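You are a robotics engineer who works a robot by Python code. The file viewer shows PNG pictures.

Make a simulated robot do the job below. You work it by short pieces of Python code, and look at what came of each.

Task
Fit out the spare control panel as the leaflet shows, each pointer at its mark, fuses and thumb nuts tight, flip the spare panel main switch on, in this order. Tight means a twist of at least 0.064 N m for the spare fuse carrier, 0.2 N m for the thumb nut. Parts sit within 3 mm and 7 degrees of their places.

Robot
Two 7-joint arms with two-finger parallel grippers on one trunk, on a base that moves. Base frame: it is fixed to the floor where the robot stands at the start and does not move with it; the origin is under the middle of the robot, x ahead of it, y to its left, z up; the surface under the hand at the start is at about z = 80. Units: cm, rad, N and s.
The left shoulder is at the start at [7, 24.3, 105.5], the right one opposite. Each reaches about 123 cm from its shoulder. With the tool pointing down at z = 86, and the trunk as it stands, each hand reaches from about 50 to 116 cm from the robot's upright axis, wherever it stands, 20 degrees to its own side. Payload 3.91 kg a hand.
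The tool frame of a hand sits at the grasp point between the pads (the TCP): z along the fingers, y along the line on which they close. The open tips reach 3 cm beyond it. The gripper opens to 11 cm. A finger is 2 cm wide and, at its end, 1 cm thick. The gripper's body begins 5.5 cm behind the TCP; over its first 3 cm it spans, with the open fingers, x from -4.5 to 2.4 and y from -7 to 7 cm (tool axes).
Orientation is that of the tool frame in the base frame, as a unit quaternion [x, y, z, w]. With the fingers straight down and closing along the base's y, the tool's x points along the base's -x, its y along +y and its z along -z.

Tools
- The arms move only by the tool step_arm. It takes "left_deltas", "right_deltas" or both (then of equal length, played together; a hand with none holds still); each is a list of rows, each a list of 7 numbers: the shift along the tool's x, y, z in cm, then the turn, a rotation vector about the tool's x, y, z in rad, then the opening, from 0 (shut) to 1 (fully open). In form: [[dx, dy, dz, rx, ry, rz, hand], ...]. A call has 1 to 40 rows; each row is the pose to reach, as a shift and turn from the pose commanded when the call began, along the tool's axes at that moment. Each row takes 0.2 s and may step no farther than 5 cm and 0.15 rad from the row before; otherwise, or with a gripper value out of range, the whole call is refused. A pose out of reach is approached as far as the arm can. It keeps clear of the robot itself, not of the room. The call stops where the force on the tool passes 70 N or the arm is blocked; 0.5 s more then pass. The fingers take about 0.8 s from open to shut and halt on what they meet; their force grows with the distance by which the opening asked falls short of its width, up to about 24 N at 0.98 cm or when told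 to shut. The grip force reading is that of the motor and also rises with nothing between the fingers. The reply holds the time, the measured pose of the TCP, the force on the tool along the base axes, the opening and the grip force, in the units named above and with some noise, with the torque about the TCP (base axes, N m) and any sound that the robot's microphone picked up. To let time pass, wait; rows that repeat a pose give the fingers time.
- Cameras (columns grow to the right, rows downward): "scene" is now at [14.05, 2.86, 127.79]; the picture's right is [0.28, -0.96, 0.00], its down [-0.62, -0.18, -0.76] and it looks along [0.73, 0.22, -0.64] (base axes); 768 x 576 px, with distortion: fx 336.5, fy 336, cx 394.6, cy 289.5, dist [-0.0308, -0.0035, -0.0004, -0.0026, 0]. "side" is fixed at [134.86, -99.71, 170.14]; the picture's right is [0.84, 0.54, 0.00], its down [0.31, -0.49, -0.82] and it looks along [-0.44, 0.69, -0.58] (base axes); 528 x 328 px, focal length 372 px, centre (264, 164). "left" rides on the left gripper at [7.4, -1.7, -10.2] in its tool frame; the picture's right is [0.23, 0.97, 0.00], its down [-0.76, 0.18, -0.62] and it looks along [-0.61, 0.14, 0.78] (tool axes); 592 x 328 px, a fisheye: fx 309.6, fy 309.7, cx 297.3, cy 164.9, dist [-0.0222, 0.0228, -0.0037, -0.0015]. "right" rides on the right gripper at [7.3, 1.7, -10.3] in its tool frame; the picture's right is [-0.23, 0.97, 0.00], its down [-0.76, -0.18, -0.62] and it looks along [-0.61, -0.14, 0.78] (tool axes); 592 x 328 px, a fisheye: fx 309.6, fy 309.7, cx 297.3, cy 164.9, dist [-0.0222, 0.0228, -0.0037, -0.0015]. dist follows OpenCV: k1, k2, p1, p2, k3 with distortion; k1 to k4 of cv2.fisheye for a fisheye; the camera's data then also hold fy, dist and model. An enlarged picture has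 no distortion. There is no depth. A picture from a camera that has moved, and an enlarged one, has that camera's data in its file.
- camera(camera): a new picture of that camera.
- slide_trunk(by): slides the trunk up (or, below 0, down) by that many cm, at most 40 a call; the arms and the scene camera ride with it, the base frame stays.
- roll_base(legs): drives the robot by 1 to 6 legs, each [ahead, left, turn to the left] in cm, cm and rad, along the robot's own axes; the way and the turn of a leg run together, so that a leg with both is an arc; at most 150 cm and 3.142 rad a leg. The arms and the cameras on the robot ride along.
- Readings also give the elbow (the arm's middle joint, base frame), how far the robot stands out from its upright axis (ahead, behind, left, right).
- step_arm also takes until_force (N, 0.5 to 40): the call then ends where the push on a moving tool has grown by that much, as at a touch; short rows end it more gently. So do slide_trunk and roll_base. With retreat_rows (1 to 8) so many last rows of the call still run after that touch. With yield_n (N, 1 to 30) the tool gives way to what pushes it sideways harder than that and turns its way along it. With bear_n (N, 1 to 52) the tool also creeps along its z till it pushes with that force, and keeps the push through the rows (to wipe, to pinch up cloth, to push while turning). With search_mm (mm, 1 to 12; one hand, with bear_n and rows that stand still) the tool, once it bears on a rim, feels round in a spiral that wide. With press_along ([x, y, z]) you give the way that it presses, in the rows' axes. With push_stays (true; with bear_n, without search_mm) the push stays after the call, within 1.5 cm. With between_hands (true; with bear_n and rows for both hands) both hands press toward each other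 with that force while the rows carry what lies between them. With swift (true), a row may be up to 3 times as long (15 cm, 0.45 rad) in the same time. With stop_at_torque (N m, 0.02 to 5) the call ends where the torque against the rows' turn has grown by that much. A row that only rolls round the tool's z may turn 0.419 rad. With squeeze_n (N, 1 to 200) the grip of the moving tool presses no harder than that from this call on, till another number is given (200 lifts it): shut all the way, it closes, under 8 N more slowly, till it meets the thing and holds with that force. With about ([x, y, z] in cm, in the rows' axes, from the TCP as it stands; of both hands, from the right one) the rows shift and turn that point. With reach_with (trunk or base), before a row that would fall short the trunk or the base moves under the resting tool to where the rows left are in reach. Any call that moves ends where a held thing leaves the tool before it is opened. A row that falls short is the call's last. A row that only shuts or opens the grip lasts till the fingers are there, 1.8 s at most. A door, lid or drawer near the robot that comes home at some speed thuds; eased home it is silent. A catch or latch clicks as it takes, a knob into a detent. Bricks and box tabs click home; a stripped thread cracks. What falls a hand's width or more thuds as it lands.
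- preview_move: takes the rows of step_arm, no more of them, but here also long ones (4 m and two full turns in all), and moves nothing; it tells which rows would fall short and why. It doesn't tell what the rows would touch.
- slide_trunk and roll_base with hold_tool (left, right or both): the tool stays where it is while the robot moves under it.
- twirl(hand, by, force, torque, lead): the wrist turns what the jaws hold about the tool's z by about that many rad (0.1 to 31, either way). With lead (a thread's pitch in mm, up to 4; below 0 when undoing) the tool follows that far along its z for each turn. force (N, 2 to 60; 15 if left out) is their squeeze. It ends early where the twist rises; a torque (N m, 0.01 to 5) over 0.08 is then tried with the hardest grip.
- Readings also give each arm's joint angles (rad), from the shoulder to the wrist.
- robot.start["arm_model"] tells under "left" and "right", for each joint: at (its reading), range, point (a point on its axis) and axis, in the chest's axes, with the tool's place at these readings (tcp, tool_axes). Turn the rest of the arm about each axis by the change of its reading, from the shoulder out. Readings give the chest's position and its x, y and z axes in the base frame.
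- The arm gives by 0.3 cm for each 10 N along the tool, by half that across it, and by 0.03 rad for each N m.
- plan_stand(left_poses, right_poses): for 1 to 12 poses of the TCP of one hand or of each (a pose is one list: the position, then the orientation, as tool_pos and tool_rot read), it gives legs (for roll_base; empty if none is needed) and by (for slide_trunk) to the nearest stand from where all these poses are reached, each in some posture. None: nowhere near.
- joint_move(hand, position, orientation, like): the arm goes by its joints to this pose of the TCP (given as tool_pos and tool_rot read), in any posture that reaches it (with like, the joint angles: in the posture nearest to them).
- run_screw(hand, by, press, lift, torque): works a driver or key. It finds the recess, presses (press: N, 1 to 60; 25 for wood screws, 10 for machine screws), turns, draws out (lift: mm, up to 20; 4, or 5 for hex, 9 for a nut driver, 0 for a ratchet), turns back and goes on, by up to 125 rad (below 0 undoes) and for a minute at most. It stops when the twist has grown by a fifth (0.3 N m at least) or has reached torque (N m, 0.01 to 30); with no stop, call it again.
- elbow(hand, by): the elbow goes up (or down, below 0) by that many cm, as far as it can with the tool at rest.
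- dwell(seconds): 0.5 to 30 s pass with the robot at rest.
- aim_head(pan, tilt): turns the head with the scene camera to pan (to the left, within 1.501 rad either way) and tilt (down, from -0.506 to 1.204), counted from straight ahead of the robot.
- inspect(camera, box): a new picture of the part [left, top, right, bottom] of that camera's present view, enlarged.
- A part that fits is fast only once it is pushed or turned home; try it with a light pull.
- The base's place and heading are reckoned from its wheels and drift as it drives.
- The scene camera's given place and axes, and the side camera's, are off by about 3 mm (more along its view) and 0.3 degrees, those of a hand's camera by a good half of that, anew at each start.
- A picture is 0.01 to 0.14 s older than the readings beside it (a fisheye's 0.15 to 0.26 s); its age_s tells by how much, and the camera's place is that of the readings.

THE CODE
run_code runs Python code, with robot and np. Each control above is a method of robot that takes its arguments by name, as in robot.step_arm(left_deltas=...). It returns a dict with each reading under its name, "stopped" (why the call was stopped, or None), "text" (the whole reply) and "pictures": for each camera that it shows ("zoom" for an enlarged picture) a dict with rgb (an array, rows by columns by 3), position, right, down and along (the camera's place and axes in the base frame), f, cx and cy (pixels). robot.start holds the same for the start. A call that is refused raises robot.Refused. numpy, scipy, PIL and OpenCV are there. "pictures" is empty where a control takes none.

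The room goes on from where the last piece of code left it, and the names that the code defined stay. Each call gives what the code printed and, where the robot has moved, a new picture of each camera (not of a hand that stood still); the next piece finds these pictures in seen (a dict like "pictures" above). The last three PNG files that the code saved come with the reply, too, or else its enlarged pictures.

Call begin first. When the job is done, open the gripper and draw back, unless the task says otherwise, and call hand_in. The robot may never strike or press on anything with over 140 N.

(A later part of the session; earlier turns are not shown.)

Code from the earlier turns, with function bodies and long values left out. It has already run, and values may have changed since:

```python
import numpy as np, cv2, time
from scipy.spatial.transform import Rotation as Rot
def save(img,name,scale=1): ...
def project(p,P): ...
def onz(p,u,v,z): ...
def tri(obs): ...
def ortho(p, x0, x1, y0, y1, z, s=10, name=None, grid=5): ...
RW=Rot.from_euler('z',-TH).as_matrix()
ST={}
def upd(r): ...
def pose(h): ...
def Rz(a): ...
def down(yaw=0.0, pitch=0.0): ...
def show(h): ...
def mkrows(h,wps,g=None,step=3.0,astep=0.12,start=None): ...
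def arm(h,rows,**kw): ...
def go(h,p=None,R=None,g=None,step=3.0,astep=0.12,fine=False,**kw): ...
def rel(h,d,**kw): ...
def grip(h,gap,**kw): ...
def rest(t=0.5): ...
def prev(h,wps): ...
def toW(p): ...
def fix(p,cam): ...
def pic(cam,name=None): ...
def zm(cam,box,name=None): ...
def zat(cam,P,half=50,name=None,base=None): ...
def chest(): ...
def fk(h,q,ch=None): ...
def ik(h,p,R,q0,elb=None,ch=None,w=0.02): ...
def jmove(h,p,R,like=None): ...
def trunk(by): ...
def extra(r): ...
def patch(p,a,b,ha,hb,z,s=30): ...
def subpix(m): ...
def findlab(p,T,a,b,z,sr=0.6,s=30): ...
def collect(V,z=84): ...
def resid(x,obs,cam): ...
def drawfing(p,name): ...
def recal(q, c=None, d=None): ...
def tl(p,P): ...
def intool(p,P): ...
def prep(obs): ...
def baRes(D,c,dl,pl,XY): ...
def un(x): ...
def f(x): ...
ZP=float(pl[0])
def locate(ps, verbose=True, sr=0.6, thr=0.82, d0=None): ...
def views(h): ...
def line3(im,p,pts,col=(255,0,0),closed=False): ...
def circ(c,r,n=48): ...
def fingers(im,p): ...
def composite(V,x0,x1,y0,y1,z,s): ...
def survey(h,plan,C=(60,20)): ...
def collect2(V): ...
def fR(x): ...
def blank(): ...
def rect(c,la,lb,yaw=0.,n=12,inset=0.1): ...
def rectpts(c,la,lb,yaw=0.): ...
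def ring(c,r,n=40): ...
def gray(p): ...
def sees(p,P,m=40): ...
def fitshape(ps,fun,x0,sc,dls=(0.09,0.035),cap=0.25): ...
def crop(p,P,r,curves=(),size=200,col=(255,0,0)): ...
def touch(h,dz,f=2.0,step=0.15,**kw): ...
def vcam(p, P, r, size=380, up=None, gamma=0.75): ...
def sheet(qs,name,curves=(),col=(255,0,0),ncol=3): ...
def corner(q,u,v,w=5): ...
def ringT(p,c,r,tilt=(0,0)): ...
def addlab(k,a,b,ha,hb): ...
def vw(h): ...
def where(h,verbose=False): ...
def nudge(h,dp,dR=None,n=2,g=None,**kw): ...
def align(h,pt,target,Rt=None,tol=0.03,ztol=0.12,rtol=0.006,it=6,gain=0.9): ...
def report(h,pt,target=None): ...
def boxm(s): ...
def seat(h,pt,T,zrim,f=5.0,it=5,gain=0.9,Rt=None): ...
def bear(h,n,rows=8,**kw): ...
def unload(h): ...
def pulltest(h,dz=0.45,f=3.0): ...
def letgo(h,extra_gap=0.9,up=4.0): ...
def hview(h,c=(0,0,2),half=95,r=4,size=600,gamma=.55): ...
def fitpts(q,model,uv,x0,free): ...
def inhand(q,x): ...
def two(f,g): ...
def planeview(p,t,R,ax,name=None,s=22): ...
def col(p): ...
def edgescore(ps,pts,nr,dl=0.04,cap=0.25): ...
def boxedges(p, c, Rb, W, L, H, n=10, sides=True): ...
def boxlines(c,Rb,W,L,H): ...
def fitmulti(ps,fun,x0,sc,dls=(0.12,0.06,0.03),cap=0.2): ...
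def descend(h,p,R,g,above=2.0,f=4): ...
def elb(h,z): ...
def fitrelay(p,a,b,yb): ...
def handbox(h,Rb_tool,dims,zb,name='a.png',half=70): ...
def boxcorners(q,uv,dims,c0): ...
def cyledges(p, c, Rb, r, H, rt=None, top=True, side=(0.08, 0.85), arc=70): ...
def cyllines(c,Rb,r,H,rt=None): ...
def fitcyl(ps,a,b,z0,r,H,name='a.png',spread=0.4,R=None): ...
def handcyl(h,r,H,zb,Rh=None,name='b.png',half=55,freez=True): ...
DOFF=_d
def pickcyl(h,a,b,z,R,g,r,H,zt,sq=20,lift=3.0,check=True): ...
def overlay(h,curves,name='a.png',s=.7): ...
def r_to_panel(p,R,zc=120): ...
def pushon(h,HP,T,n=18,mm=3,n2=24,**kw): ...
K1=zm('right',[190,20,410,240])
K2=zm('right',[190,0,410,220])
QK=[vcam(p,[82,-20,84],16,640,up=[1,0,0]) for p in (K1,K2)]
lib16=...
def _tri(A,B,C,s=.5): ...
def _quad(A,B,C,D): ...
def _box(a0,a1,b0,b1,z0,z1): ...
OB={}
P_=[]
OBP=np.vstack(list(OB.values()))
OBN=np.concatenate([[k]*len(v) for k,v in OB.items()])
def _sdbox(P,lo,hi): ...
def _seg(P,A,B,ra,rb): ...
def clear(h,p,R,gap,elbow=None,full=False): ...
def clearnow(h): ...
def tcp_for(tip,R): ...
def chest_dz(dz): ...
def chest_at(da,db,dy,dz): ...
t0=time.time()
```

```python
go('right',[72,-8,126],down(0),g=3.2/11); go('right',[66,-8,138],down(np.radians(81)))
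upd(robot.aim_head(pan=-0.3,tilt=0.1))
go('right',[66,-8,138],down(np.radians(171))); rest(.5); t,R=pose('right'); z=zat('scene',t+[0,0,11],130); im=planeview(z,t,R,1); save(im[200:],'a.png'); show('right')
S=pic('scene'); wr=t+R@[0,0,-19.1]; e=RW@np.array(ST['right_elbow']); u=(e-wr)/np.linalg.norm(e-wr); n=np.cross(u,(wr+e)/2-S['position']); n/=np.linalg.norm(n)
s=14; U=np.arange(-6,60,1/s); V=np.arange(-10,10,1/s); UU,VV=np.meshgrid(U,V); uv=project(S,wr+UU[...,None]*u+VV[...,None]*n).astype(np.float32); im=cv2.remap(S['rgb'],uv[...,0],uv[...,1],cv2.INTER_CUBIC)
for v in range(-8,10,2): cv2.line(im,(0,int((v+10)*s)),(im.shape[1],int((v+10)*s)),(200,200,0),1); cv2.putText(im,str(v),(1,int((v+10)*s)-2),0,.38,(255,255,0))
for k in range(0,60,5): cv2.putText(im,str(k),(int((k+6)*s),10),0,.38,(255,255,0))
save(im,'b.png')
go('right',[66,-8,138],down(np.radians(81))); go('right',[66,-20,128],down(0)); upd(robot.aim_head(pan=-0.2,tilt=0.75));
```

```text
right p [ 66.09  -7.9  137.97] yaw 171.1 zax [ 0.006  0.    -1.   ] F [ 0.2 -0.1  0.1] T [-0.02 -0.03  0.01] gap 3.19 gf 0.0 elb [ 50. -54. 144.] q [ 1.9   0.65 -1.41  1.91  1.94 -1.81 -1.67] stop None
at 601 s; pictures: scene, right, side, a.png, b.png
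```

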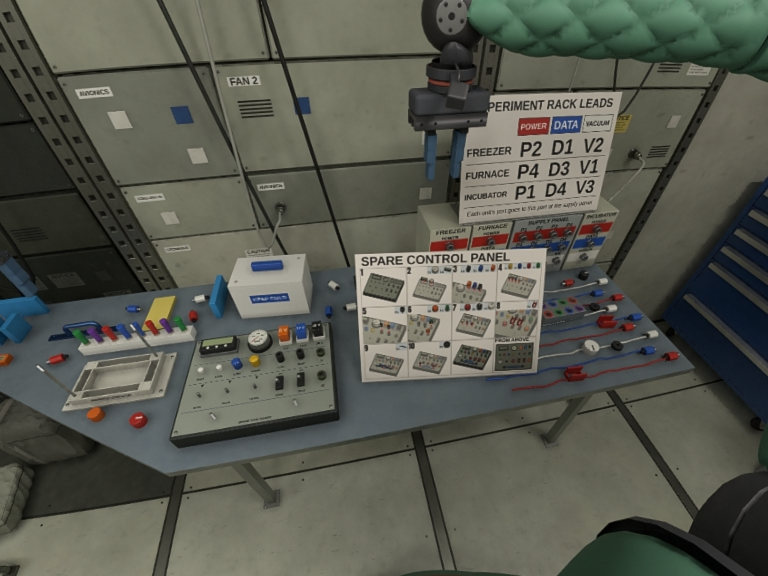

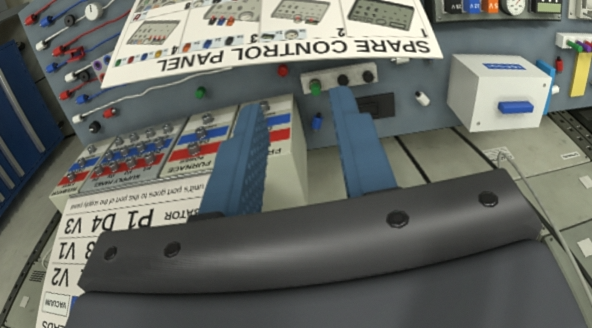

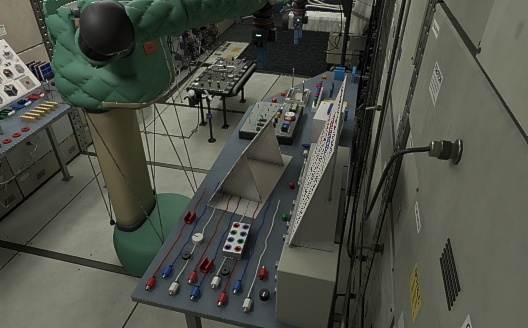

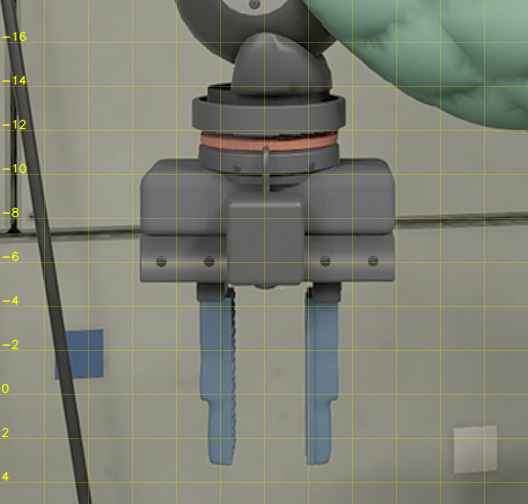

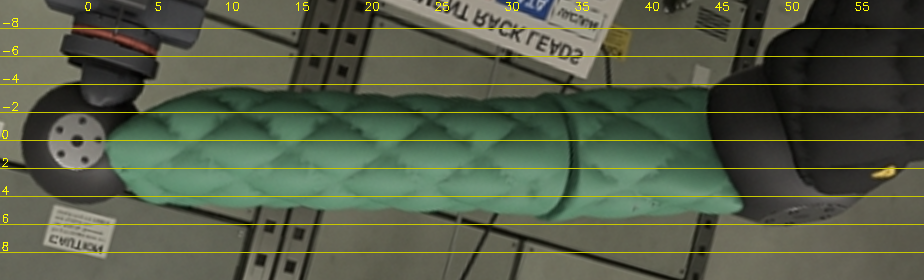

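```python
src=open('lib16.py').read()
src=src.replace("'sidebox':_sdbox(P,(-4.6,-5,-10.2),(-2.4,5,-5.5))","'sidebox':np.minimum(_sdbox(P,(-4.6,-1.8,-10.2),(-2.4,1.8,-5.4)),_sdbox(P,(-3.5,-3.6,-10.2),(-2.4,3.6,-5.4)))")
src=src.replace("np.minimum(_seg(W,wr+3*u,wr+15*u,4.2,5.0),_seg(W,wr+15*u,e,5.0,6.8))","np.minimum(_seg(W,wr+4*u,wr+40*u,4.4,4.6),_seg(W,wr+40*u,e,4.6,6.5))")
src=src.replace("OBP=np.vstack","OB['block']=_box(64.4,71,-66,-52.2,80,83.6); OB['rack']=np.vstack([_box(81.4,85,-23,-8.2,80,82.7)])\nOBP=np.vstack")
src=src.replace("m=np.linalg.norm(OBP-p,axis=1)<75","m=np.linalg.norm(OBP-p,axis=1)<(32 if elbow is None else 55)")
open('lib16.py','w').write(src); exec(src)
t0=time.time(); CAND={}
for name,tip,gap in [('red',(79.45,-26.1,80.9),3.0),('green',(80,-44.1,80.9),3.0)]:
    cands=[]
    for yaw in range(-75,76,15):
        for pitch in (-.6,-.5,-.4,-.3,-.2,-.1):
            R=down(np.radians(yaw),pitch); p=tcp_for(tip,R)
            c=[x for x in clear('right',p,R,gap,full=True) if x[1]!='fingers']
            cands.append((c[0],c[1],yaw,pitch))
    cands.sort(key=lambda t:-t[0][0]); print(name); [print('  ',c) for c in cands[:10]]; CAND[name]=cands
print(time.time()-t0); blank()
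```

```text
red
   ((2.2, 'sidebox', 'supply'), (2.8, 'wrist', 'leaflet'), -30, -0.2)
   ((2.1, 'sidebox', 'ports'), (2.6, 'wrist', 'leaflet'), 0, -0.2)
   ((2.0, 'sidebox', 'ports'), (2.6, 'wrist', 'leaflet'), -15, -0.2)
   ((1.7, 'camera', 'fins'), (1.8, 'sidebox', 'supply'), -45, -0.2)
   ((1.4, 'wrist', 'fins'), (2.1, 'body', 'supply'), -75, -0.5)
   ((1.4, 'wrist', 'leaflet'), (3.0, 'sidebox', 'supply'), -30, -0.3)
   ((1.4, 'sidebox', 'supply'), (2.6, 'body', 'supply'), -30, -0.1)
   ((1.4, 'wrist', 'leaflet'), (2.1, 'sidebox', 'ports'), 15, -0.3)
   ((1.4, 'sidebox', 'ports'), (1.6, 'body', 'ports'), 15, -0.2)
   ((1.3, 'body', 'supply'), (2.1, 'sidebox', 'supply'), -75, -0.4)
green
   ((2.4, 'body', 'ports'), (2.7, 'camera', 'block'), 30, -0.6)
   ((2.2, 'sidebox', 'ports'), (2.5, 'body', 'ports'), 15, -0.4)
   ((2.1, 'wrist', 'leaflet'), (2.2, 'camera', 'fins'), 0, -0.4)
   ((1.8, 'body', 'ports'), (2.8, 'sidebox', 'ports'), 30, -0.5)
   ((1.5, 'wrist', 'leaflet'), (3.1, 'body', 'fins'), 15, -0.5)
   ((1.5, 'body', 'ports'), (1.8, 'sidebox', 'ports'), 30, -0.4)
   ((1.4, 'sidebox', 'ports'), (2.0, 'camera', 'fins'), 0, -0.3)
   ((1.3, 'body', 'fins'), (1.6, 'sidebox', 'ports'), -60, -0.6)
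   ((1.2, 'sidebox', 'ports'), (1.8, 'body', 'ports'), 15, -0.3)
   ((1.0, 'body', 'ports'), (2.1, 'camera', 'block'), 45, -0.6)
6.3128321170806885
at 601 s; pictures: none, as the robot has not moved
```

```python
t0=time.time()
for name,tip,yaw,pitch in [('red',(79.45,-26.1,80.9),-15,-.2),('green',(80,-44.1,80.9),25,-.48)]:
    R=down(np.radians(yaw),pitch); p=tcp_for(tip,R); res=[]
    for da,db,dy in [(0,0,0),(12,0,0),(12,-15,0),(12,-30,0),(12,-45,0),(12,0,.5),(12,-15,.5),(12,-30,.5),(0,0,.5),(0,-30,0)]:
        for dz in (0,15):
            for eb in (120,135,175):
                q,e,P=ik('right',p,R,np.array([1.9,.5,-2.3,1.6,1.6,-.8,.9-np.radians(yaw)]),elb=eb+dz,ch=chest_at(da,db,dy,dz))
                if e>.3: continue
                c=[x for x in clear('right',p,R,3,P[3],True) if x[1]=='forearm'][0]
                res.append((c,(da,db,dy,dz),P[3].round(0),q.round(1)))
    print(name)
    seenk=set()
    for r in sorted(res,key=lambda t:-t[0][0]):
        if r[1] in seenk: continue
        seenk.add(r[1]); print('  ',r)
print(time.time()-t0, ST['stands out']); blank()
```

```text
red
   ((2.7, 'forearm', 'leaflet'), (12, -30, 0.5, 0), array([ 78., -72., 120.]), array([ 1.3,  1. , -1.9,  2.1,  1. , -1.3,  2. ]))
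   ((2.4, 'forearm', 'leaflet'), (12, -30, 0.5, 15), array([ 82., -62., 135.]), array([ 1.4,  0.8, -2.3,  1.9,  0.9, -1. ,  2.2]))
   ((2.1, 'forearm', 'leaflet'), (12, -45, 0, 0), array([ 73., -72., 120.]), array([ 1.4,  0.1, -1.9,  1.7,  1.2, -1.3,  1.9]))
   ((2.1, 'forearm', 'leaflet'), (12, -15, 0.5, 15), array([ 79., -57., 141.]), array([ 1.6,  1. , -2.5,  2. ,  0.8, -0.8,  2.2]))
   ((1.8, 'forearm', 'leaflet'), (12, -15, 0.5, 0), array([ 73., -65., 132.]), array([ 1.9,  1.2, -2.5,  2.2,  1. , -1. ,  2. ]))
   ((1.6, 'forearm', 'leaflet'), (12, -30, 0, 0), array([ 72., -63., 135.]), array([ 1.7,  0.2, -2.3,  1.9,  1.3, -0.9,  2. ]))
   ((1.6, 'forearm', 'leaflet'), (12, -30, 0, 15), array([ 72., -63., 135.]), array([ 1.5,  0.2, -2.3,  1.7,  1.1, -0.9,  2. ]))
   ((1.6, 'forearm', 'leaflet'), (12, -45, 0, 15), array([ 72., -63., 135.]), array([ 1.5, -0.1, -2.3,  1.5,  1.3, -0.9,  2. ]))
   ((1.6, 'forearm', 'leaflet'), (12, 0, 0.5, 0), array([ 78., -29., 152.]), array([-0.9,  2.5, -0.3,  2.2,  0.2, -0.3,  3. ]))
   ((1.4, 'forearm', 'leaflet'), (12, -15, 0, 15), array([ 72., -54., 143.]), array([ 1.6,  0.3, -2.5,  1.8,  1. , -0.7,  2.1]))
   ((1.1, 'forearm', 'leaflet'), (12, -15, 0, 0), array([ 69., -56., 142.]), array([ 1.9,  0.3, -2.5,  2. ,  1.2, -0.7,  2. ]))
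   ((1.0, 'forearm', 'leaflet'), (12, 0, 0.5, 15), array([ 68., -57., 141.]), array([ 1.6,  1.3, -2.5,  2. ,  0.7, -0.8,  1.9]))
   ((0.6, 'forearm', 'leaflet'), (12, 0, 0, 15), array([ 65., -53., 143.]), array([ 1.6,  0.6, -2.5,  1.8,  1. , -0.7,  1.9]))
   ((0.1, 'forearm', 'leaflet'), (12, 0, 0, 0), array([ 62., -57., 139.]), array([ 1.9,  0.7, -2.5,  2. ,  1.2, -0.8,  1.7]))
   ((0.1, 'forearm', 'leaflet'), (0, -30, 0, 15), array([ 61., -52., 142.]), array([ 1.6,  0. , -2.5,  1.4,  1.5, -0.6,  1.8]))
   ((-0.1, 'forearm', 'leaflet'), (0, 0, 0.5, 15), array([ 60., -52., 142.]), array([ 1.6,  1.2, -2.5,  1.8,  1. , -0.7,  1.7]))
   ((-0.1, 'forearm', 'leaflet'), (0, -30, 0, 0), array([ 61., -60., 135.]), array([ 1.7,  0.2, -2.3,  1.6,  1.5, -0.9,  1.7]))
   ((-0.6, 'forearm', 'leaflet'), (0, 0, 0, 15), array([ 56., -48., 143.]), array([ 1.6,  0.5, -2.5,  1.6,  1.3, -0.6,  1.5]))
   ((-1.2, 'forearm', 'leaflet'), (0, 0, 0, 0), array([ 53., -51., 139.]), array([ 1.9,  0.6, -2.5,  1.7,  1.4, -0.7,  1.5]))
   ((-2.2, 'forearm', 'leaflet'), (0, 0, 0.5, 0), array([ 52., -60., 129.]), array([ 2. ,  1.4, -2.5,  2. ,  1.1, -1. ,  1.5]))
green
   ((3.6, 'forearm', 'leaflet'), (12, -45, 0, 0), array([ 67., -94., 120.]), array([ 1.4,  0.5, -2. ,  2. ,  0.7, -1. ,  1.4]))
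   ((3.1, 'forearm', 'leaflet'), (12, -30, 0.5, 0), array([ 59., -93., 120.]), array([ 0.1,  1.5, -0.8,  2.3,  0.6, -1. ,  1.2]))
   ((3.0, 'forearm', 'leaflet'), (12, -30, 0, 0), array([ 57., -92., 120.]), array([ 1.4,  0.8, -2. ,  2.1,  0.7, -0.9,  1.1]))
   ((2.8, 'forearm', 'leaflet'), (12, -45, 0, 15), array([ 71., -85., 135.]), array([ 1.5,  0.3, -2.3,  1.8,  0.5, -0.8,  1.7]))
   ((2.7, 'forearm', 'leaflet'), (12, -30, 0.5, 15), array([ 69., -85., 135.]), array([ 1.2,  1.3, -2.2,  2.1,  0.2, -0.8,  1.6]))
   ((2.4, 'forearm', 'leaflet'), (12, -30, 0, 15), array([ 64., -84., 135.]), array([ 1.4,  0.6, -2.3,  1.9,  0.4, -0.7,  1.5]))
   ((2.4, 'forearm', 'leaflet'), (0, -30, 0, 0), array([ 48., -89., 120.]), array([ 1.4,  0.8, -1.9,  1.8,  0.9, -0.9,  0.9]))
   ((2.1, 'forearm', 'leaflet'), (12, -15, 0, 0), array([ 45., -86., 120.]), array([ 1.3,  1.1, -1.8,  2.1,  0.8, -0.8,  0.8]))
   ((1.9, 'forearm', 'leaflet'), (12, -15, 0.5, 0), array([ 43., -85., 120.]), array([ 1.9,  1.9, -2.5,  2.2,  0.7, -0.8,  0.7]))
   ((1.8, 'forearm', 'leaflet'), (12, -15, 0.5, 15), array([ 54., -81., 135.]), array([-0.6,  1.4, -0.3,  2. ,  0.3, -0.6,  1.2]))
   ((1.7, 'forearm', 'leaflet'), (12, -15, 0, 15), array([ 54., -80., 135.]), array([ 1.4,  0.9, -2.3,  1.9,  0.5, -0.6,  1.2]))
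   ((1.7, 'forearm', 'leaflet'), (0, -30, 0, 15), array([ 54., -81., 135.]), array([ 1.4,  0.6, -2.3,  1.6,  0.7, -0.6,  1.3]))
   ((1.0, 'forearm', 'leaflet'), (12, 0, 0, 0), array([ 34., -76., 120.]), array([ 1. ,  1.3, -1.5,  2. ,  1.1, -0.7,  0.4]))
   ((0.6, 'forearm', 'leaflet'), (0, 0, 0, 0), array([ 31., -72., 120.]), array([ 1.3,  1.2, -1.7,  1.7,  1.2, -0.7,  0.3]))
   ((0.6, 'forearm', 'leaflet'), (12, 0, 0, 15), array([ 43., -72., 135.]), array([ 1.3,  1.1, -2.1,  1.8,  0.8, -0.4,  0.7]))
   ((0.5, 'forearm', 'leaflet'), (12, 0, 0.5, 0), array([ 31., -71., 120.]), array([ 1.8,  2.1, -2.3,  2.1,  1.1, -0.7,  0.2]))
   ((0.5, 'forearm', 'leaflet'), (12, 0, 0.5, 15), array([ 73., -50., 151.]), array([-1.1,  2. , -0.4,  1.9, -0.9, -0.6,  2.9]))
   ((0.3, 'forearm', 'leaflet'), (0, 0, 0.5, 0), array([ 30., -70., 120.]), array([ 1.9,  1.9, -2.4,  1.9,  1.2, -0.7,  0.2]))
   ((-0.0, 'forearm', 'leaflet'), (0, 0, 0, 15), array([ 40., -67., 135.]), array([ 1.4,  1. , -2.2,  1.5,  1.2, -0.4,  0.4]))
   ((-0.3, 'forearm', 'leaflet'), (0, 0, 0.5, 15), array([ 45., -65., 140.]), array([ 1.6,  1.6, -2.5,  1.7,  0.8, -0.2,  0.8]))
22.499974012374878 [71.6, 27.0, 85.4, 71.9]
at 601 s; pictures: none, as the robot has not moved
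```

```python
S=pic('scene')
for n,uv in [('legL',(270,497)),('legR',(549,441)),('cabinet',(686,352)),('cab2',(757,424))]: print(n,onz(S,*uv,0).round(0))
def pathclear(h,wps,gap,ch=None,eb=122,n=6,q0=None):
    q=np.array([1.4,.3,-1.9,1.8,1.1,-1.3,1.9]) if q0 is None else q0; 
    for (p0,R0),(p1,R1) in zip(wps[:-1],wps[1:]):
        worst={}; rv=Rot.from_matrix(R0.T@R1).as_rotvec()
        for t in np.linspace(0,1,n):
            p=np.array(p0)+(np.array(p1)-p0)*t; R=R0@Rot.from_rotvec(rv*t).as_matrix(); q,e,P=ik(h,p,R,q,elb=eb,ch=ch)
            for d,k,o in clear(h,p,R,gap,P[3],True):
                if k not in worst or d<worst[k][0]: worst[k]=(d,k,o)
        print(np.round(p1,1),sorted(worst.values())[:3],'ikerr %.1f'%e,q.round(1),P[3].round(0))
D=lambda y,p=0: down(np.radians(y),p)
tipR=np.array([79.45,-26.1,80.8]); ch=chest_at(12,-42,0.0,0)
WR=[(np.array([77,-28,120.]),D(100)),(np.array([77,-28,120.]),D(100))]
for wp in [[([77,-24,120],D(-50)),([77,-24,100],D(-50)),([77.5,-25,92],D(-45)),(tcp_for(tipR+[-.8,0,3],D(-25,-.1)),D(-25,-.1)),(tcp_for(tipR,D(-22,-.15)),D(-22,-.15))]]:
    pathclear('right',[(np.array(p,float),R) for p,R in wp],3.0,ch,eb=124)
print('green')
tipG=np.array([80,-44.1,80.8]); RG=D(12,-.38)
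pathclear('right',[(np.array([72,-60,110.]),D(0)),(tcp_for(tipG+[-1,-14,5],RG),RG),(tcp_for(tipG+[-.5,0,3.5],RG),RG),(tcp_for(tipG,RG),RG)],3.0,ch,eb=122)
blank()
```

```text
legL [62. 39.  0.]
legR [ 60. -82.   0.]
cabinet [  88. -184.    0.]
cab2 [  44. -186.    0.]
[ 77. -24. 100.] [(1.7, 'body', 'leaflet'), (2.8, 'camera', 'leaflet'), (4.6, 'fingers', 'leaflet')] ikerr 0.0 [ 1.5  0.2 -1.7  1.8  1.5 -1.5  2.4] [ 73. -74. 124.]
[ 77.5 -25.   92. ] [(0.4, 'camera', 'leaflet'), (1.7, 'body', 'leaflet'), (2.5, 'sidebox', 'supply')] ikerr 0.0 [ 1.5  0.2 -1.8  1.7  1.5 -1.3  2.3] [ 73. -73. 124.]
[ 78.4 -26.   86.8] [(1.6, 'fingers', 'rack'), (1.8, 'camera', 'leaflet'), (2.2, 'sidebox', 'ports')] ikerr 0.0 [ 1.5  0.2 -1.9  1.7  1.4 -1.2  2. ] [ 73. -72. 124.]
[ 79.  -25.9  83.8] [(0.6, 'fingers', 'rack'), (1.7, 'sidebox', 'ports'), (2.8, 'wrist', 'leaflet')] ikerr 0.0 [ 1.5  0.1 -2.   1.7  1.3 -1.2  2. ] [ 73. -70. 124.]
green
[ 77.9 -58.3  88.6] [(2.6, 'fingers', 'ports'), (2.6, 'sidebox', 'ports'), (3.5, 'body', 'ports')] ikerr 0.0 [ 1.4  0.9 -1.9  2.1  0.9 -1.1  1.3] [  57. -105.  122.]
[ 78.4 -44.3  87.1] [(0.6, 'wrist', 'leaflet'), (1.0, 'forearm', 'leaflet'), (2.2, 'fingers', 'ports')] ikerr 0.0 [ 1.5  0.6 -1.9  2.   0.9 -1.2  1.5] [ 66. -93. 122.]
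[ 78.9 -44.3  83.6] [(0.6, 'wrist', 'leaflet'), (1.0, 'forearm', 'leaflet'), (2.1, 'sidebox', 'ports')] ikerr 0.0 [ 1.5  0.5 -2.   2.   0.9 -1.1  1.5] [ 67. -91. 122.]
at 601 s; pictures: none, as the robot has not moved
```

```python
src=open('lib16.py').read()
src=src.replace("'fingers':_sdbox(P,(-1,-g-1.5,-5.4),(1,g+1.5,3))","'fingers':np.minimum(_sdbox(P,(-1,-g-1.5,-5.4),(1,g+1.5,.4)),_sdbox(P,(-1,-g-1.0,0),(1,g+1.0,3)))")
open('lib16.py','w').write(src); exec(src)
RR_=D(-12,-.16)
WPR=[(np.array([78,-21,120.]),D(-68)),(np.array([78.4,-21,94.]),D(-68)),(np.array([78.6,-22.5,91.]),D(-48)),(np.array([78.3,-25,88.3]),D(-25,-.06)),(tcp_for(tipR+[-.3,0,2.6],D(-14,-.12)),D(-14,-.12)),(tcp_for(tipR,RR_),RR_)]
pathclear('right',WPR,2.9,ch,eb=122)
print('green')
RG=D(12,-.35); RG2=D(12,-.3)
WPG=[(np.array([72,-60,110.]),D(0)),(tcp_for(tipG+[-1.5,-13,3.5],RG2),RG2),(tcp_for(tipG+[-.3,-3,2.5],RG2),RG2),(tcp_for(tipG+[-.2,0,2.4],RG2),RG2),(tcp_for(tipG,RG),RG)]
pathclear('right',WPG,2.9,ch,eb=120)
blank()
```

```text
[ 78.4 -21.   94. ] [(2.1, 'body', 'leaflet'), (2.9, 'sidebox', 'supply'), (3.7, 'camera', 'fins')] ikerr 0.0 [ 1.5  0.1 -1.7  1.7  1.4 -1.4  2.7] [ 73. -70. 122.]
[ 78.6 -22.5  91. ] [(1.5, 'camera', 'fins'), (2.0, 'sidebox', 'supply'), (3.0, 'body', 'leaflet')] ikerr 0.0 [ 1.5  0.1 -1.8  1.7  1.4 -1.3  2.4] [ 73. -71. 122.]
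[ 78.3 -25.   88.3] [(1.4, 'camera', 'fins'), (1.9, 'sidebox', 'supply'), (2.9, 'fingers', 'rack')] ikerr 0.0 [ 1.5  0.2 -1.9  1.7  1.4 -1.3  2. ] [ 73. -72. 122.]
[ 78.8 -26.   86.4] [(1.4, 'fingers', 'rack'), (1.6, 'sidebox', 'ports'), (2.3, 'camera', 'leaflet')] ikerr 0.0 [ 1.5  0.2 -1.9  1.7  1.3 -1.3  1.9] [ 73. -72. 122.]
[ 79.  -26.   83.8] [(1.0, 'fingers', 'rack'), (1.6, 'sidebox', 'ports'), (2.7, 'forearm', 'leaflet')] ikerr 0.0 [ 1.5  0.2 -2.   1.7  1.3 -1.2  1.9] [ 73. -71. 122.]
green
[ 77.6 -57.3  87.2] [(2.4, 'sidebox', 'ports'), (3.1, 'fingers', 'ports'), (3.4, 'body', 'ports')] ikerr 0.0 [ 1.4  0.8 -1.8  2.1  0.9 -1.2  1.2] [  57. -104.  120.]
[ 78.8 -47.3  86.2] [(1.5, 'sidebox', 'ports'), (2.1, 'fingers', 'ports'), (2.2, 'body', 'ports')] ikerr 0.0 [ 1.4  0.6 -1.9  2.   1.  -1.2  1.4] [ 64. -95. 120.]
[ 78.9 -44.3  86.1] [(1.7, 'sidebox', 'ports'), (2.1, 'body', 'ports'), (2.3, 'fingers', 'ports')] ikerr 0.0 [ 1.4  0.6 -1.9  2.   1.  -1.2  1.4] [ 66. -92. 120.]
[ 79.  -44.3  83.6] [(1.6, 'sidebox', 'ports'), (2.2, 'body', 'ports'), (2.5, 'forearm', 'leaflet')] ikerr 0.0 [ 1.4  0.6 -2.   2.   0.9 -1.1  1.4] [ 66. -92. 120.]
at 601 s; pictures: none, as the robot has not moved
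```

```python
lib17 = r'''
TW=np.zeros(3)
def pose(h): return RW@np.array(ST[h+'_tool_pos'],float)+TW, RW@Rot.from_quat(ST[h+'_tool_rot']).as_matrix()
def basepose(p,R): return list(map(float,RW.T@(np.array(p,float)-TW)))+list(map(float,Rot.from_matrix(RW.T@R).as_quat()))
def chest(): return RW@np.array(ST['chest position'],float)+TW, RW@np.array(ST['chest axes'],float).T
def toW(p):
    q=dict(p)
    for k in ('position','right','down','along'): q[k]=RW@np.array(p[k],float)
    q['position']=q['position']+TW; return q
def elbowW(h): return RW@np.array(ST[h+'_elbow'])+TW
def clearnow(h): return clear(h,*pose(h),ST[h+'_finger_gap'],elbowW(h))
def baseW():
    x,y,th=ST['robot x, y, heading']; return RW@[x,y,0]+TW, th+np.arctan2(RW[1,0],RW[0,0])
def drive(legs):
    r=upd(robot.roll_base(legs=legs)); e=extra(r)
    if e: print('  note:',e)
    print('base',baseW())
def reregister(meas,true,rot=True):
    # measured (present W) -> true W, in the plane
    global RW,TW
    m=np.array(meas)[:,:2]; t=np.array(true)[:,:2]; mc,tc=m.mean(0),t.mean(0); a=0
    if rot and len(m)>1:
        A=(m-mc); B=(t-tc); a=np.arctan2((A[:,0]*B[:,1]-A[:,1]*B[:,0]).sum(),(A*B).sum())
    Q=Rz(a); sh=np.r_[tc,0]-Q@np.r_[mc,0]; RW=Q@RW; TW=Q@TW+sh
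    print('registered: turn %.2f deg, shift at the marks'%np.degrees(a),(tc-mc).round(2),'rest',np.abs((m-mc)@Q[:2,:2].T+tc-t).max().round(2))
def guarded(h,wps,g=None,seg=2.5,aseg=.2,minc=0.8,f=4,ez=None):
    for p1,R1 in wps:
        p1=np.array(p1,float); p0,R0=pose(h); rv=Rot.from_matrix(R0.T@R1).as_rotvec(); n=max(1,int(np.ceil(max(np.linalg.norm(p1-p0)/seg,np.linalg.norm(rv)/aseg))))
        for i in range(1,n+1):
            p=p0+(p1-p0)*i/n; R=R0@Rot.from_rotvec(rv*i/n).as_matrix(); c=clear(h,p,R,ST[h+'_finger_gap'],elbowW(h))
            if c[0][0]<minc and c[0][1]!='fingers': print('HALT before',p.round(1),c); return False
            r=go(h,p,R,g=g,step=.9,astep=.05,until_force=f)
            if r['stopped'] or 'out of reach' in r['text']: print('STOP'); show(h); return False
            if ez is not None and abs(elbowW(h)[2]-ez)>5: elb(h,ez)
        print(' at',pose(h)[0].round(1),'elbow',elbowW(h).round(0),clearnow(h))
    return True
'''
open('lib17.py','w').write(lib17); exec(lib17)
go('left',[58,48,120],down(0)); go('right',[62,-16,128],down(0))
drive([[0,-42,0],[12,0,0]])
upd(robot.aim_head(pan=0.2,tilt=0.85))
go('right',[76,-36,120],D(0)); elb('right',130); go('right',[80,-30,118],D(0,.25),g=1.0); rest(.6); show('right')
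K3=zm('right',[150,0,450,240])
ortho(K3,70,92,-50,-6,81.5,20,'a.png',2)
```

```text
base (array([ 12.218, -42.24 ,   0.   ]), np.float64(-0.009999999999999953))
right p [ 80.12 -30.2  117.69] yaw 0.2 zax [-0.247  0.005 -0.969] F [ 0.1 -0.1  0. ] T [ 0.02  0.   -0.02] gap 11.0 gf 0.0 elb [ 72. -78. 128.] q [ 1.55  0.28 -1.41  1.69  1.81 -1.76  1.44] stop None
at 614 s; pictures: scene, right, left, side, a.png
```

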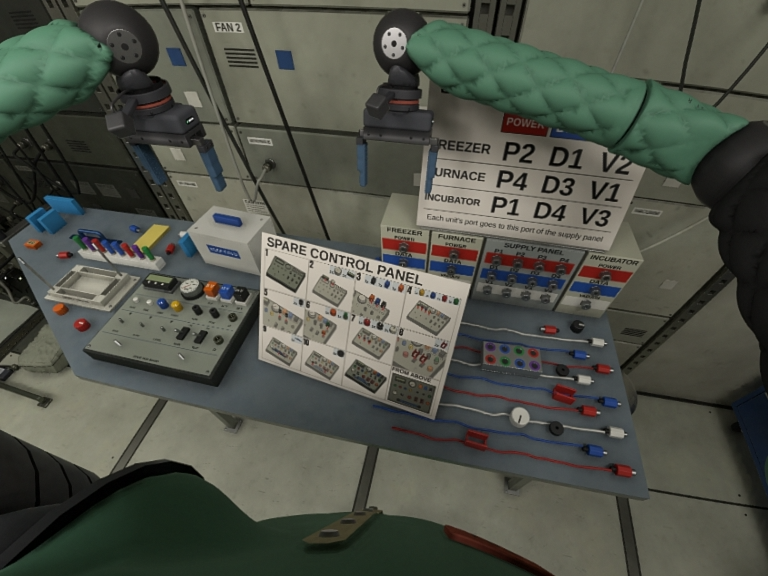

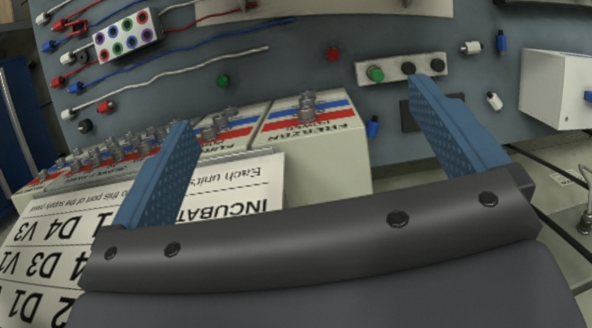

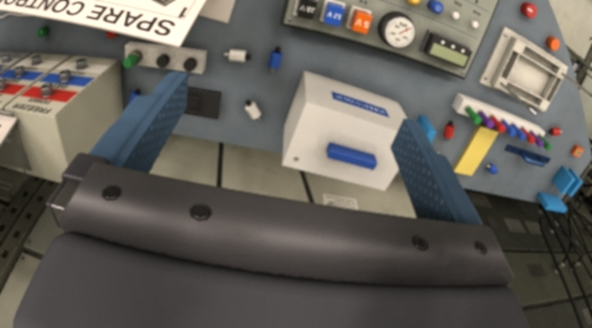

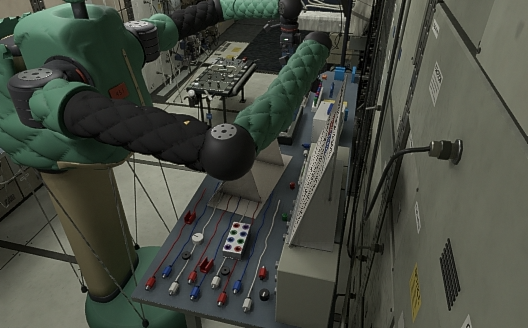

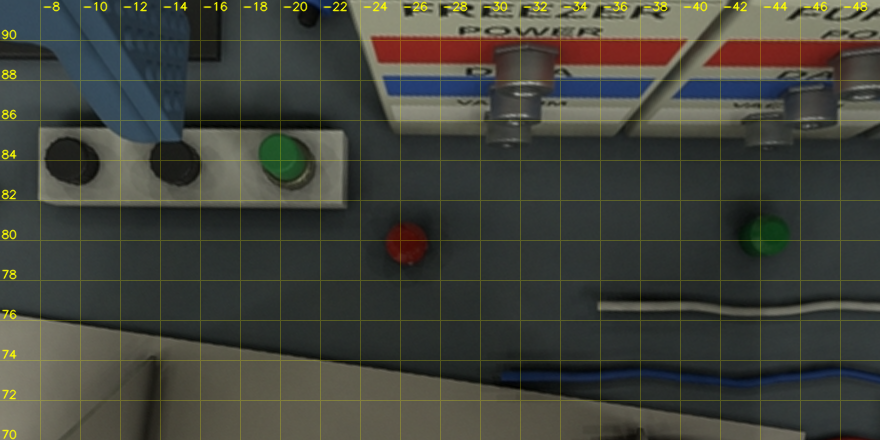

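```python
def fromortho(p,a,b,z0,z): return onz(p,*project(p,[a,b,z0]),z)
meas=[fromortho(K3,79.85,-26.3,81.5,81.4),fromortho(K3,80.25,-44.3,81.5,81.4),fromortho(K3,92-160/20,-6-67/20,81.5,84),fromortho(K3,92-155/20,-6-278/20,81.5,86.3)]
print(np.array(meas)); reregister(meas,[[79.45,-26.12,0],[79.95,-44.07,0],[83.25,-10.18,0],[83.12,-20.43,0]])
go('right',[77,-25,121],D(-20),g=2.9/11); go('right',[78,-21,120],D(-68)); elb('right',124); show('right'); print(clearnow('right'))
ok=guarded('right',[([78.2,-21,106],D(-68))],seg=4)
Z1=zat('right',[79.45,-26.1,81],70,'a.png')
```

```text
[[ 79.855 -26.295  81.4  ]
 [ 80.255 -44.332  81.4  ]
 [ 83.579 -10.355  84.   ]
 [ 83.418 -20.777  86.3  ]]
registered: turn 0.04 deg, shift at the marks [-0.33  0.24] rest 0.11
right p [ 78.09 -20.92 120.  ] yaw -68.0 zax [ 0.003  0.    -1.   ] F [0.1 1.  0.6] T [ 0.01 -0.01 -0.03] gap 2.92 gf 0.1 elb [ 73. -69. 124.] q [ 1.46  0.1  -1.26  1.69  1.48 -1.88  2.74] stop None
[(11.6, 'fingers', 'leaflet'), (13.5, 'forearm', 'sign'), (14.9, 'sidebox', 'sign')]
 at [ 78.2 -21.  106. ] elbow [ 72. -71. 121.] [(4.9, 'body', 'leaflet'), (5.1, 'fingers', 'leaflet'), (7.8, 'sidebox', 'leaflet')]
at 627 s; pictures: scene, right, side, a.png
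```

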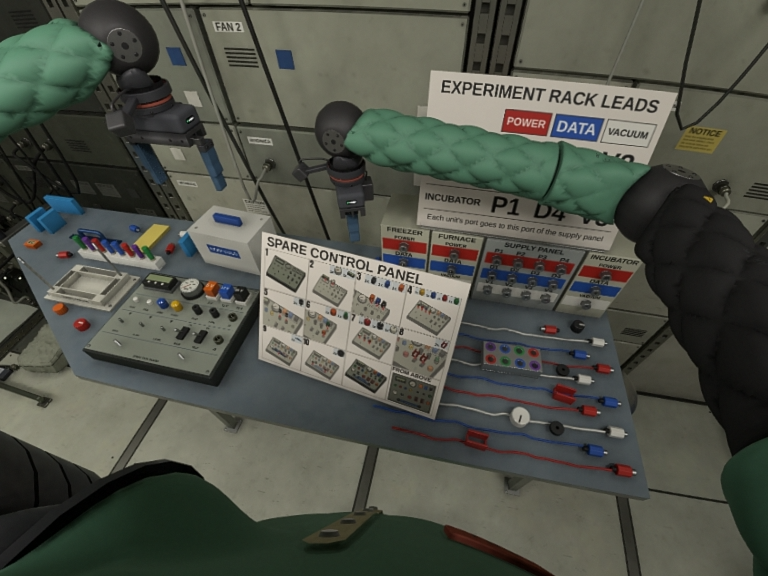

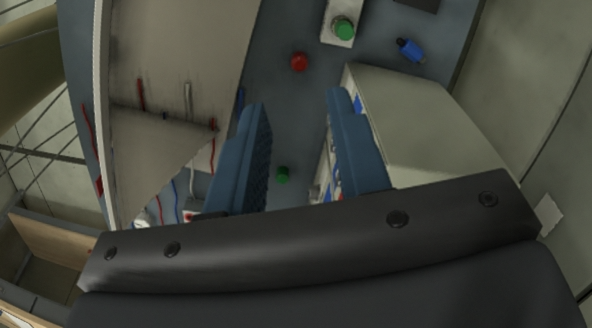

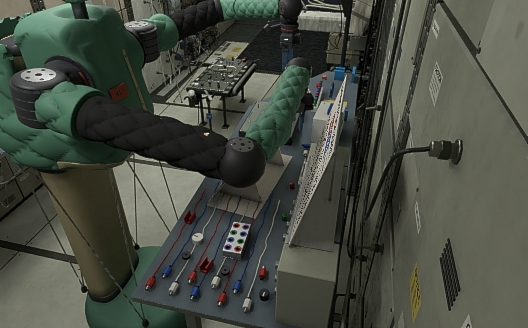

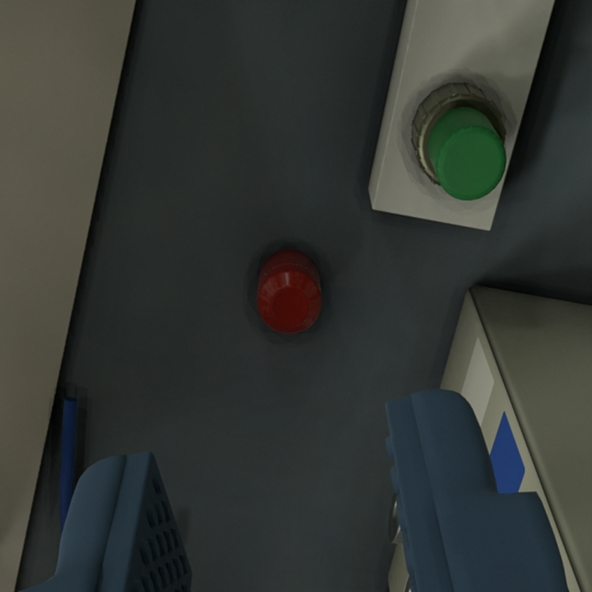

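```python
p=pic('right'); im=p['rgb'].copy()
def seg3(A,B): return np.linspace(A,B,30)
for A,B in [((66.6,-46.6,106.8),(72.1,-4.3,106.8)),((70.1,-38.1,80.4),(67.5,-37.8,106.3)),((85,-25,80.2),(85,-25,101.1)),((85,-25,101.1),(99,-25,101.1)),((85,-25,101.1),(85,-60,101.1))]:
    L=seg3(A,B); L=L[((L-p['position'])@p['along'])>2]; line3(im,p,L,(255,255,0))
save(im,'a.png',1.6)
```

```text
at 627 s; pictures: a.png
```

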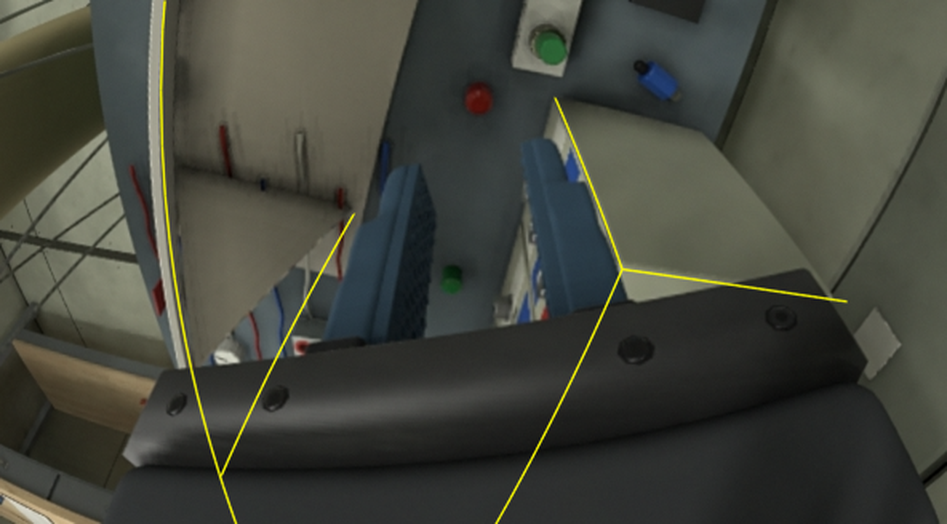

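```python
ok=guarded('right',WPR[1:5],seg=2.5,ez=122); rest(.6); show('right')
Z2=zat('right',[79.45,-26.1,81],55)
x=fitcyl([Z2],79.45,-26.1,80.2,0.98,1.95)
```

```text
at [ 78.3 -21.1  94. ] elbow [ 72. -70. 121.] [(2.9, 'body', 'leaflet'), (2.9, 'sidebox', 'supply'), (3.6, 'camera', 'fins')]
 at [ 78.6 -22.6  91. ] elbow [ 72. -72. 121.] [(1.5, 'camera', 'fins'), (2.0, 'sidebox', 'supply'), (3.3, 'flange', 'supply')]
 at [ 78.4 -24.8  88.5] elbow [ 72. -72. 121.] [(2.0, 'sidebox', 'supply'), (2.3, 'camera', 'leaflet'), (3.0, 'fingers', 'rack')]
 at [ 78.6 -26.   86.2] elbow [ 72. -73. 121.] [(1.4, 'fingers', 'rack'), (1.7, 'sidebox', 'ports'), (2.7, 'wrist', 'leaflet')]
right p [ 78.62 -25.96  86.24] yaw -13.8 zax [ 0.113 -0.027 -0.993] F [-0.5 -0.  -0.2] T [ 0.03 -0.02 -0.03] gap 2.92 gf 0.1 elb [ 72. -73. 121.] q [ 1.44  0.18 -1.88  1.7   1.26 -1.29  1.84] stop None
 cyl [ 79.28  -25.864   0.979   1.96 ] score 0.92
at 643 s; pictures: scene, right, side, a.png
```

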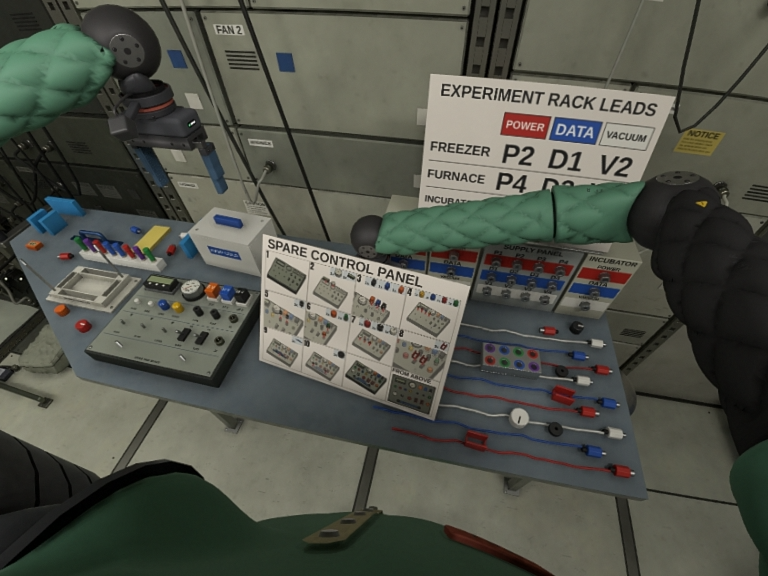

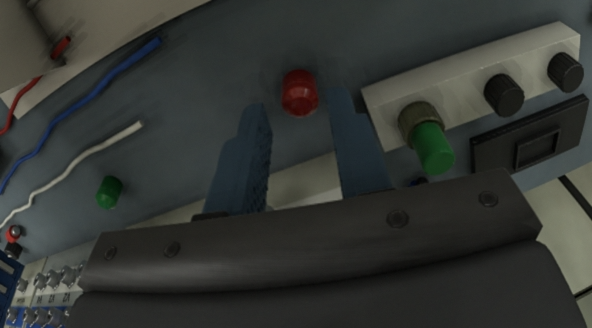

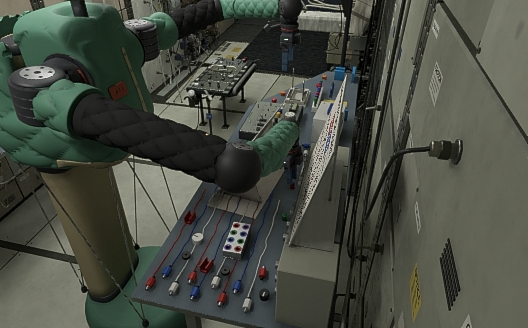

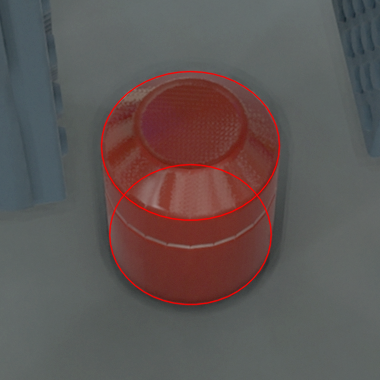

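```python
RR_=D(-12,-.15); pg=tcp_for([79.37,-25.88,80.85],RR_)
go('right',pg+[0,0,2.3],RR_,step=.5,until_force=4); go('right',pg,RR_,step=.5,until_force=4); rest(.5); show('right'); print(clearnow('right'))
t,Rm=pose('right'); zb=(Rm.T@(np.array([79.28,-25.86,80.2])-t))[2]; print(Rm.T@(np.array([79.28,-25.86,80.2])-t))
grip('right',0,squeeze_n=20); show('right'); t,Rm=pose('right'); HR=Rm.T.copy()
go('right',WPR[4][0]+[-.1,0,0],WPR[4][1],step=.5,until_force=5); rest(.5)
HP=handcyl('right',.98,1.95,zb,Rh=HR)
```

```text
right p [ 79.08 -25.72  83.85] yaw -11.8 zax [ 0.144 -0.025 -0.989] F [-0.1  0.8 -0.6] T [ 0.02 -0.02 -0.01] gap 2.92 gf 0.0 elb [ 72. -73. 120.] q [ 1.43  0.17 -1.91  1.68  1.22 -1.26  1.83] stop None
[(0.7, 'fingers', 'rack'), (1.8, 'sidebox', 'ports'), (2.8, 'forearm', 'leaflet')]
[ 0.316 -0.113  3.642]
right p [ 79.08 -25.7   83.89] yaw -11.8 zax [ 0.147 -0.028 -0.989] F [ 0.8 -0.3 -1.3] T [0.01 0.02 0.01] gap 1.87 gf 19.0 elb [ 72. -73. 120.] q [ 1.43  0.17 -1.91  1.68  1.22 -1.26  1.83] stop None
 in hand bottom [0.161 0.151 3.642] r,H [0.913 2.06 ] score 0.92 | if r is 0.98 : [-0.33  0.04  4.66]
at 649 s; pictures: scene, right, side, b.png
```

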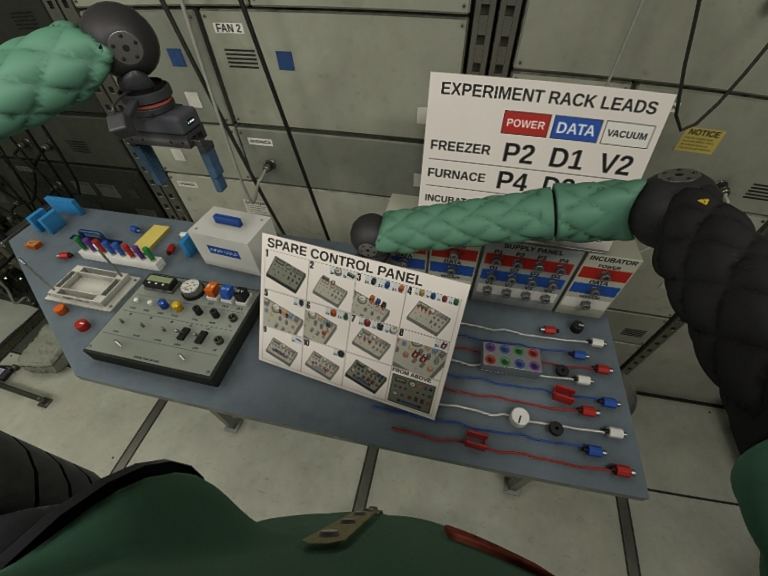

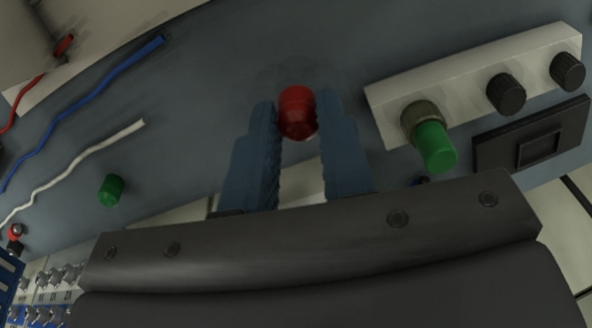

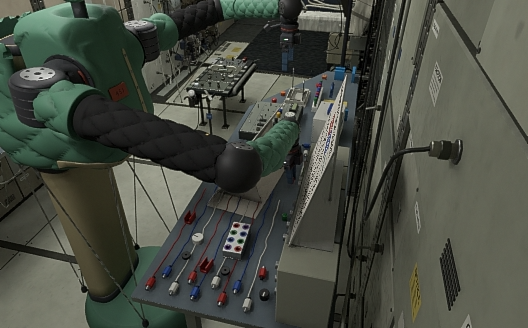

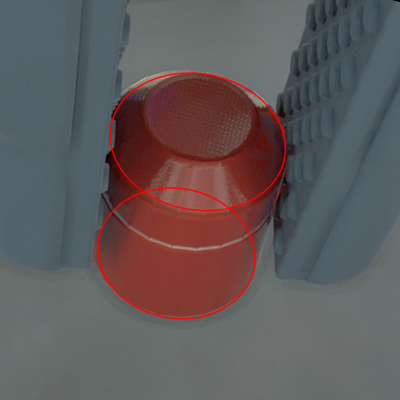

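```python
ok=guarded('right',[WPR[3],WPR[2],WPR[1],(np.array([78.4,-21,104.]),D(-68))],seg=2.5,ez=122)
if ok:
    go('right',[78,-21,120],D(-68)); go('right',[72,-40,124],D(0)); elb('right',134); show('right')
    drive([[-12,0,0],[0,42,0]]); upd(robot.aim_head(pan=0.0,tilt=0.8))
    go('right',[58,20,110],D(0)); go('right',[57,22,99],D(0)); rest(.6); show('right')
    v=vw('right'); ortho(v[0],50,74,8,36,ZP,20,'a.png',2); d,n=locate(v,sr=1.3,d0=DOFF['right'])
```

```text
at [ 78.3 -25.2  88.2] elbow [ 72. -73. 121.] [(2.1, 'sidebox', 'supply'), (2.4, 'camera', 'leaflet'), (3.0, 'fingers', 'rack')]
 at [ 78.5 -22.5  91.1] elbow [ 72. -72. 120.] [(1.4, 'camera', 'fins'), (2.1, 'sidebox', 'supply'), (3.4, 'flange', 'supply')]
 at [ 78.4 -21.1  94. ] elbow [ 72. -70. 121.] [(2.8, 'sidebox', 'supply'), (3.0, 'body', 'leaflet'), (3.8, 'camera', 'fins')]
 at [ 78.2 -21.  104. ] elbow [ 72. -71. 127.] [(3.1, 'body', 'leaflet'), (5.6, 'fingers', 'leaflet'), (6.8, 'sidebox', 'leaflet')]
right p [ 71.69 -39.73 123.68] yaw 0.1 zax [ 0.004 -0.001 -1.   ] F [ 0.4 -0.3 -0.2] T [0.02 0.03 0.02] gap 1.87 gf 19.3 elb [ 68. -90. 134.] q [ 1.66  0.49 -1.38  2.06  1.74 -1.74  1.57] stop None
base (array([ 0.246, -1.024,  0.   ]), np.float64(-0.02637004256410791))
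right p [56.69 22.07 98.94] yaw 0.0 zax [ 0.  0. -1.] F [0.3 0.2 0.5] T [ 0.02 -0.02  0.02] gap 1.87 gf 18.4 elb [ 61. -29. 121.] q [ 1.42  0.1  -1.64  1.85  1.4  -1.52  1.73] stop None
locate: n 19 rms 0.001 d [ 0.     0.265 -0.196] [0.08 0.07 0.36]
at 677 s; pictures: scene, right, left, side, a.png
```

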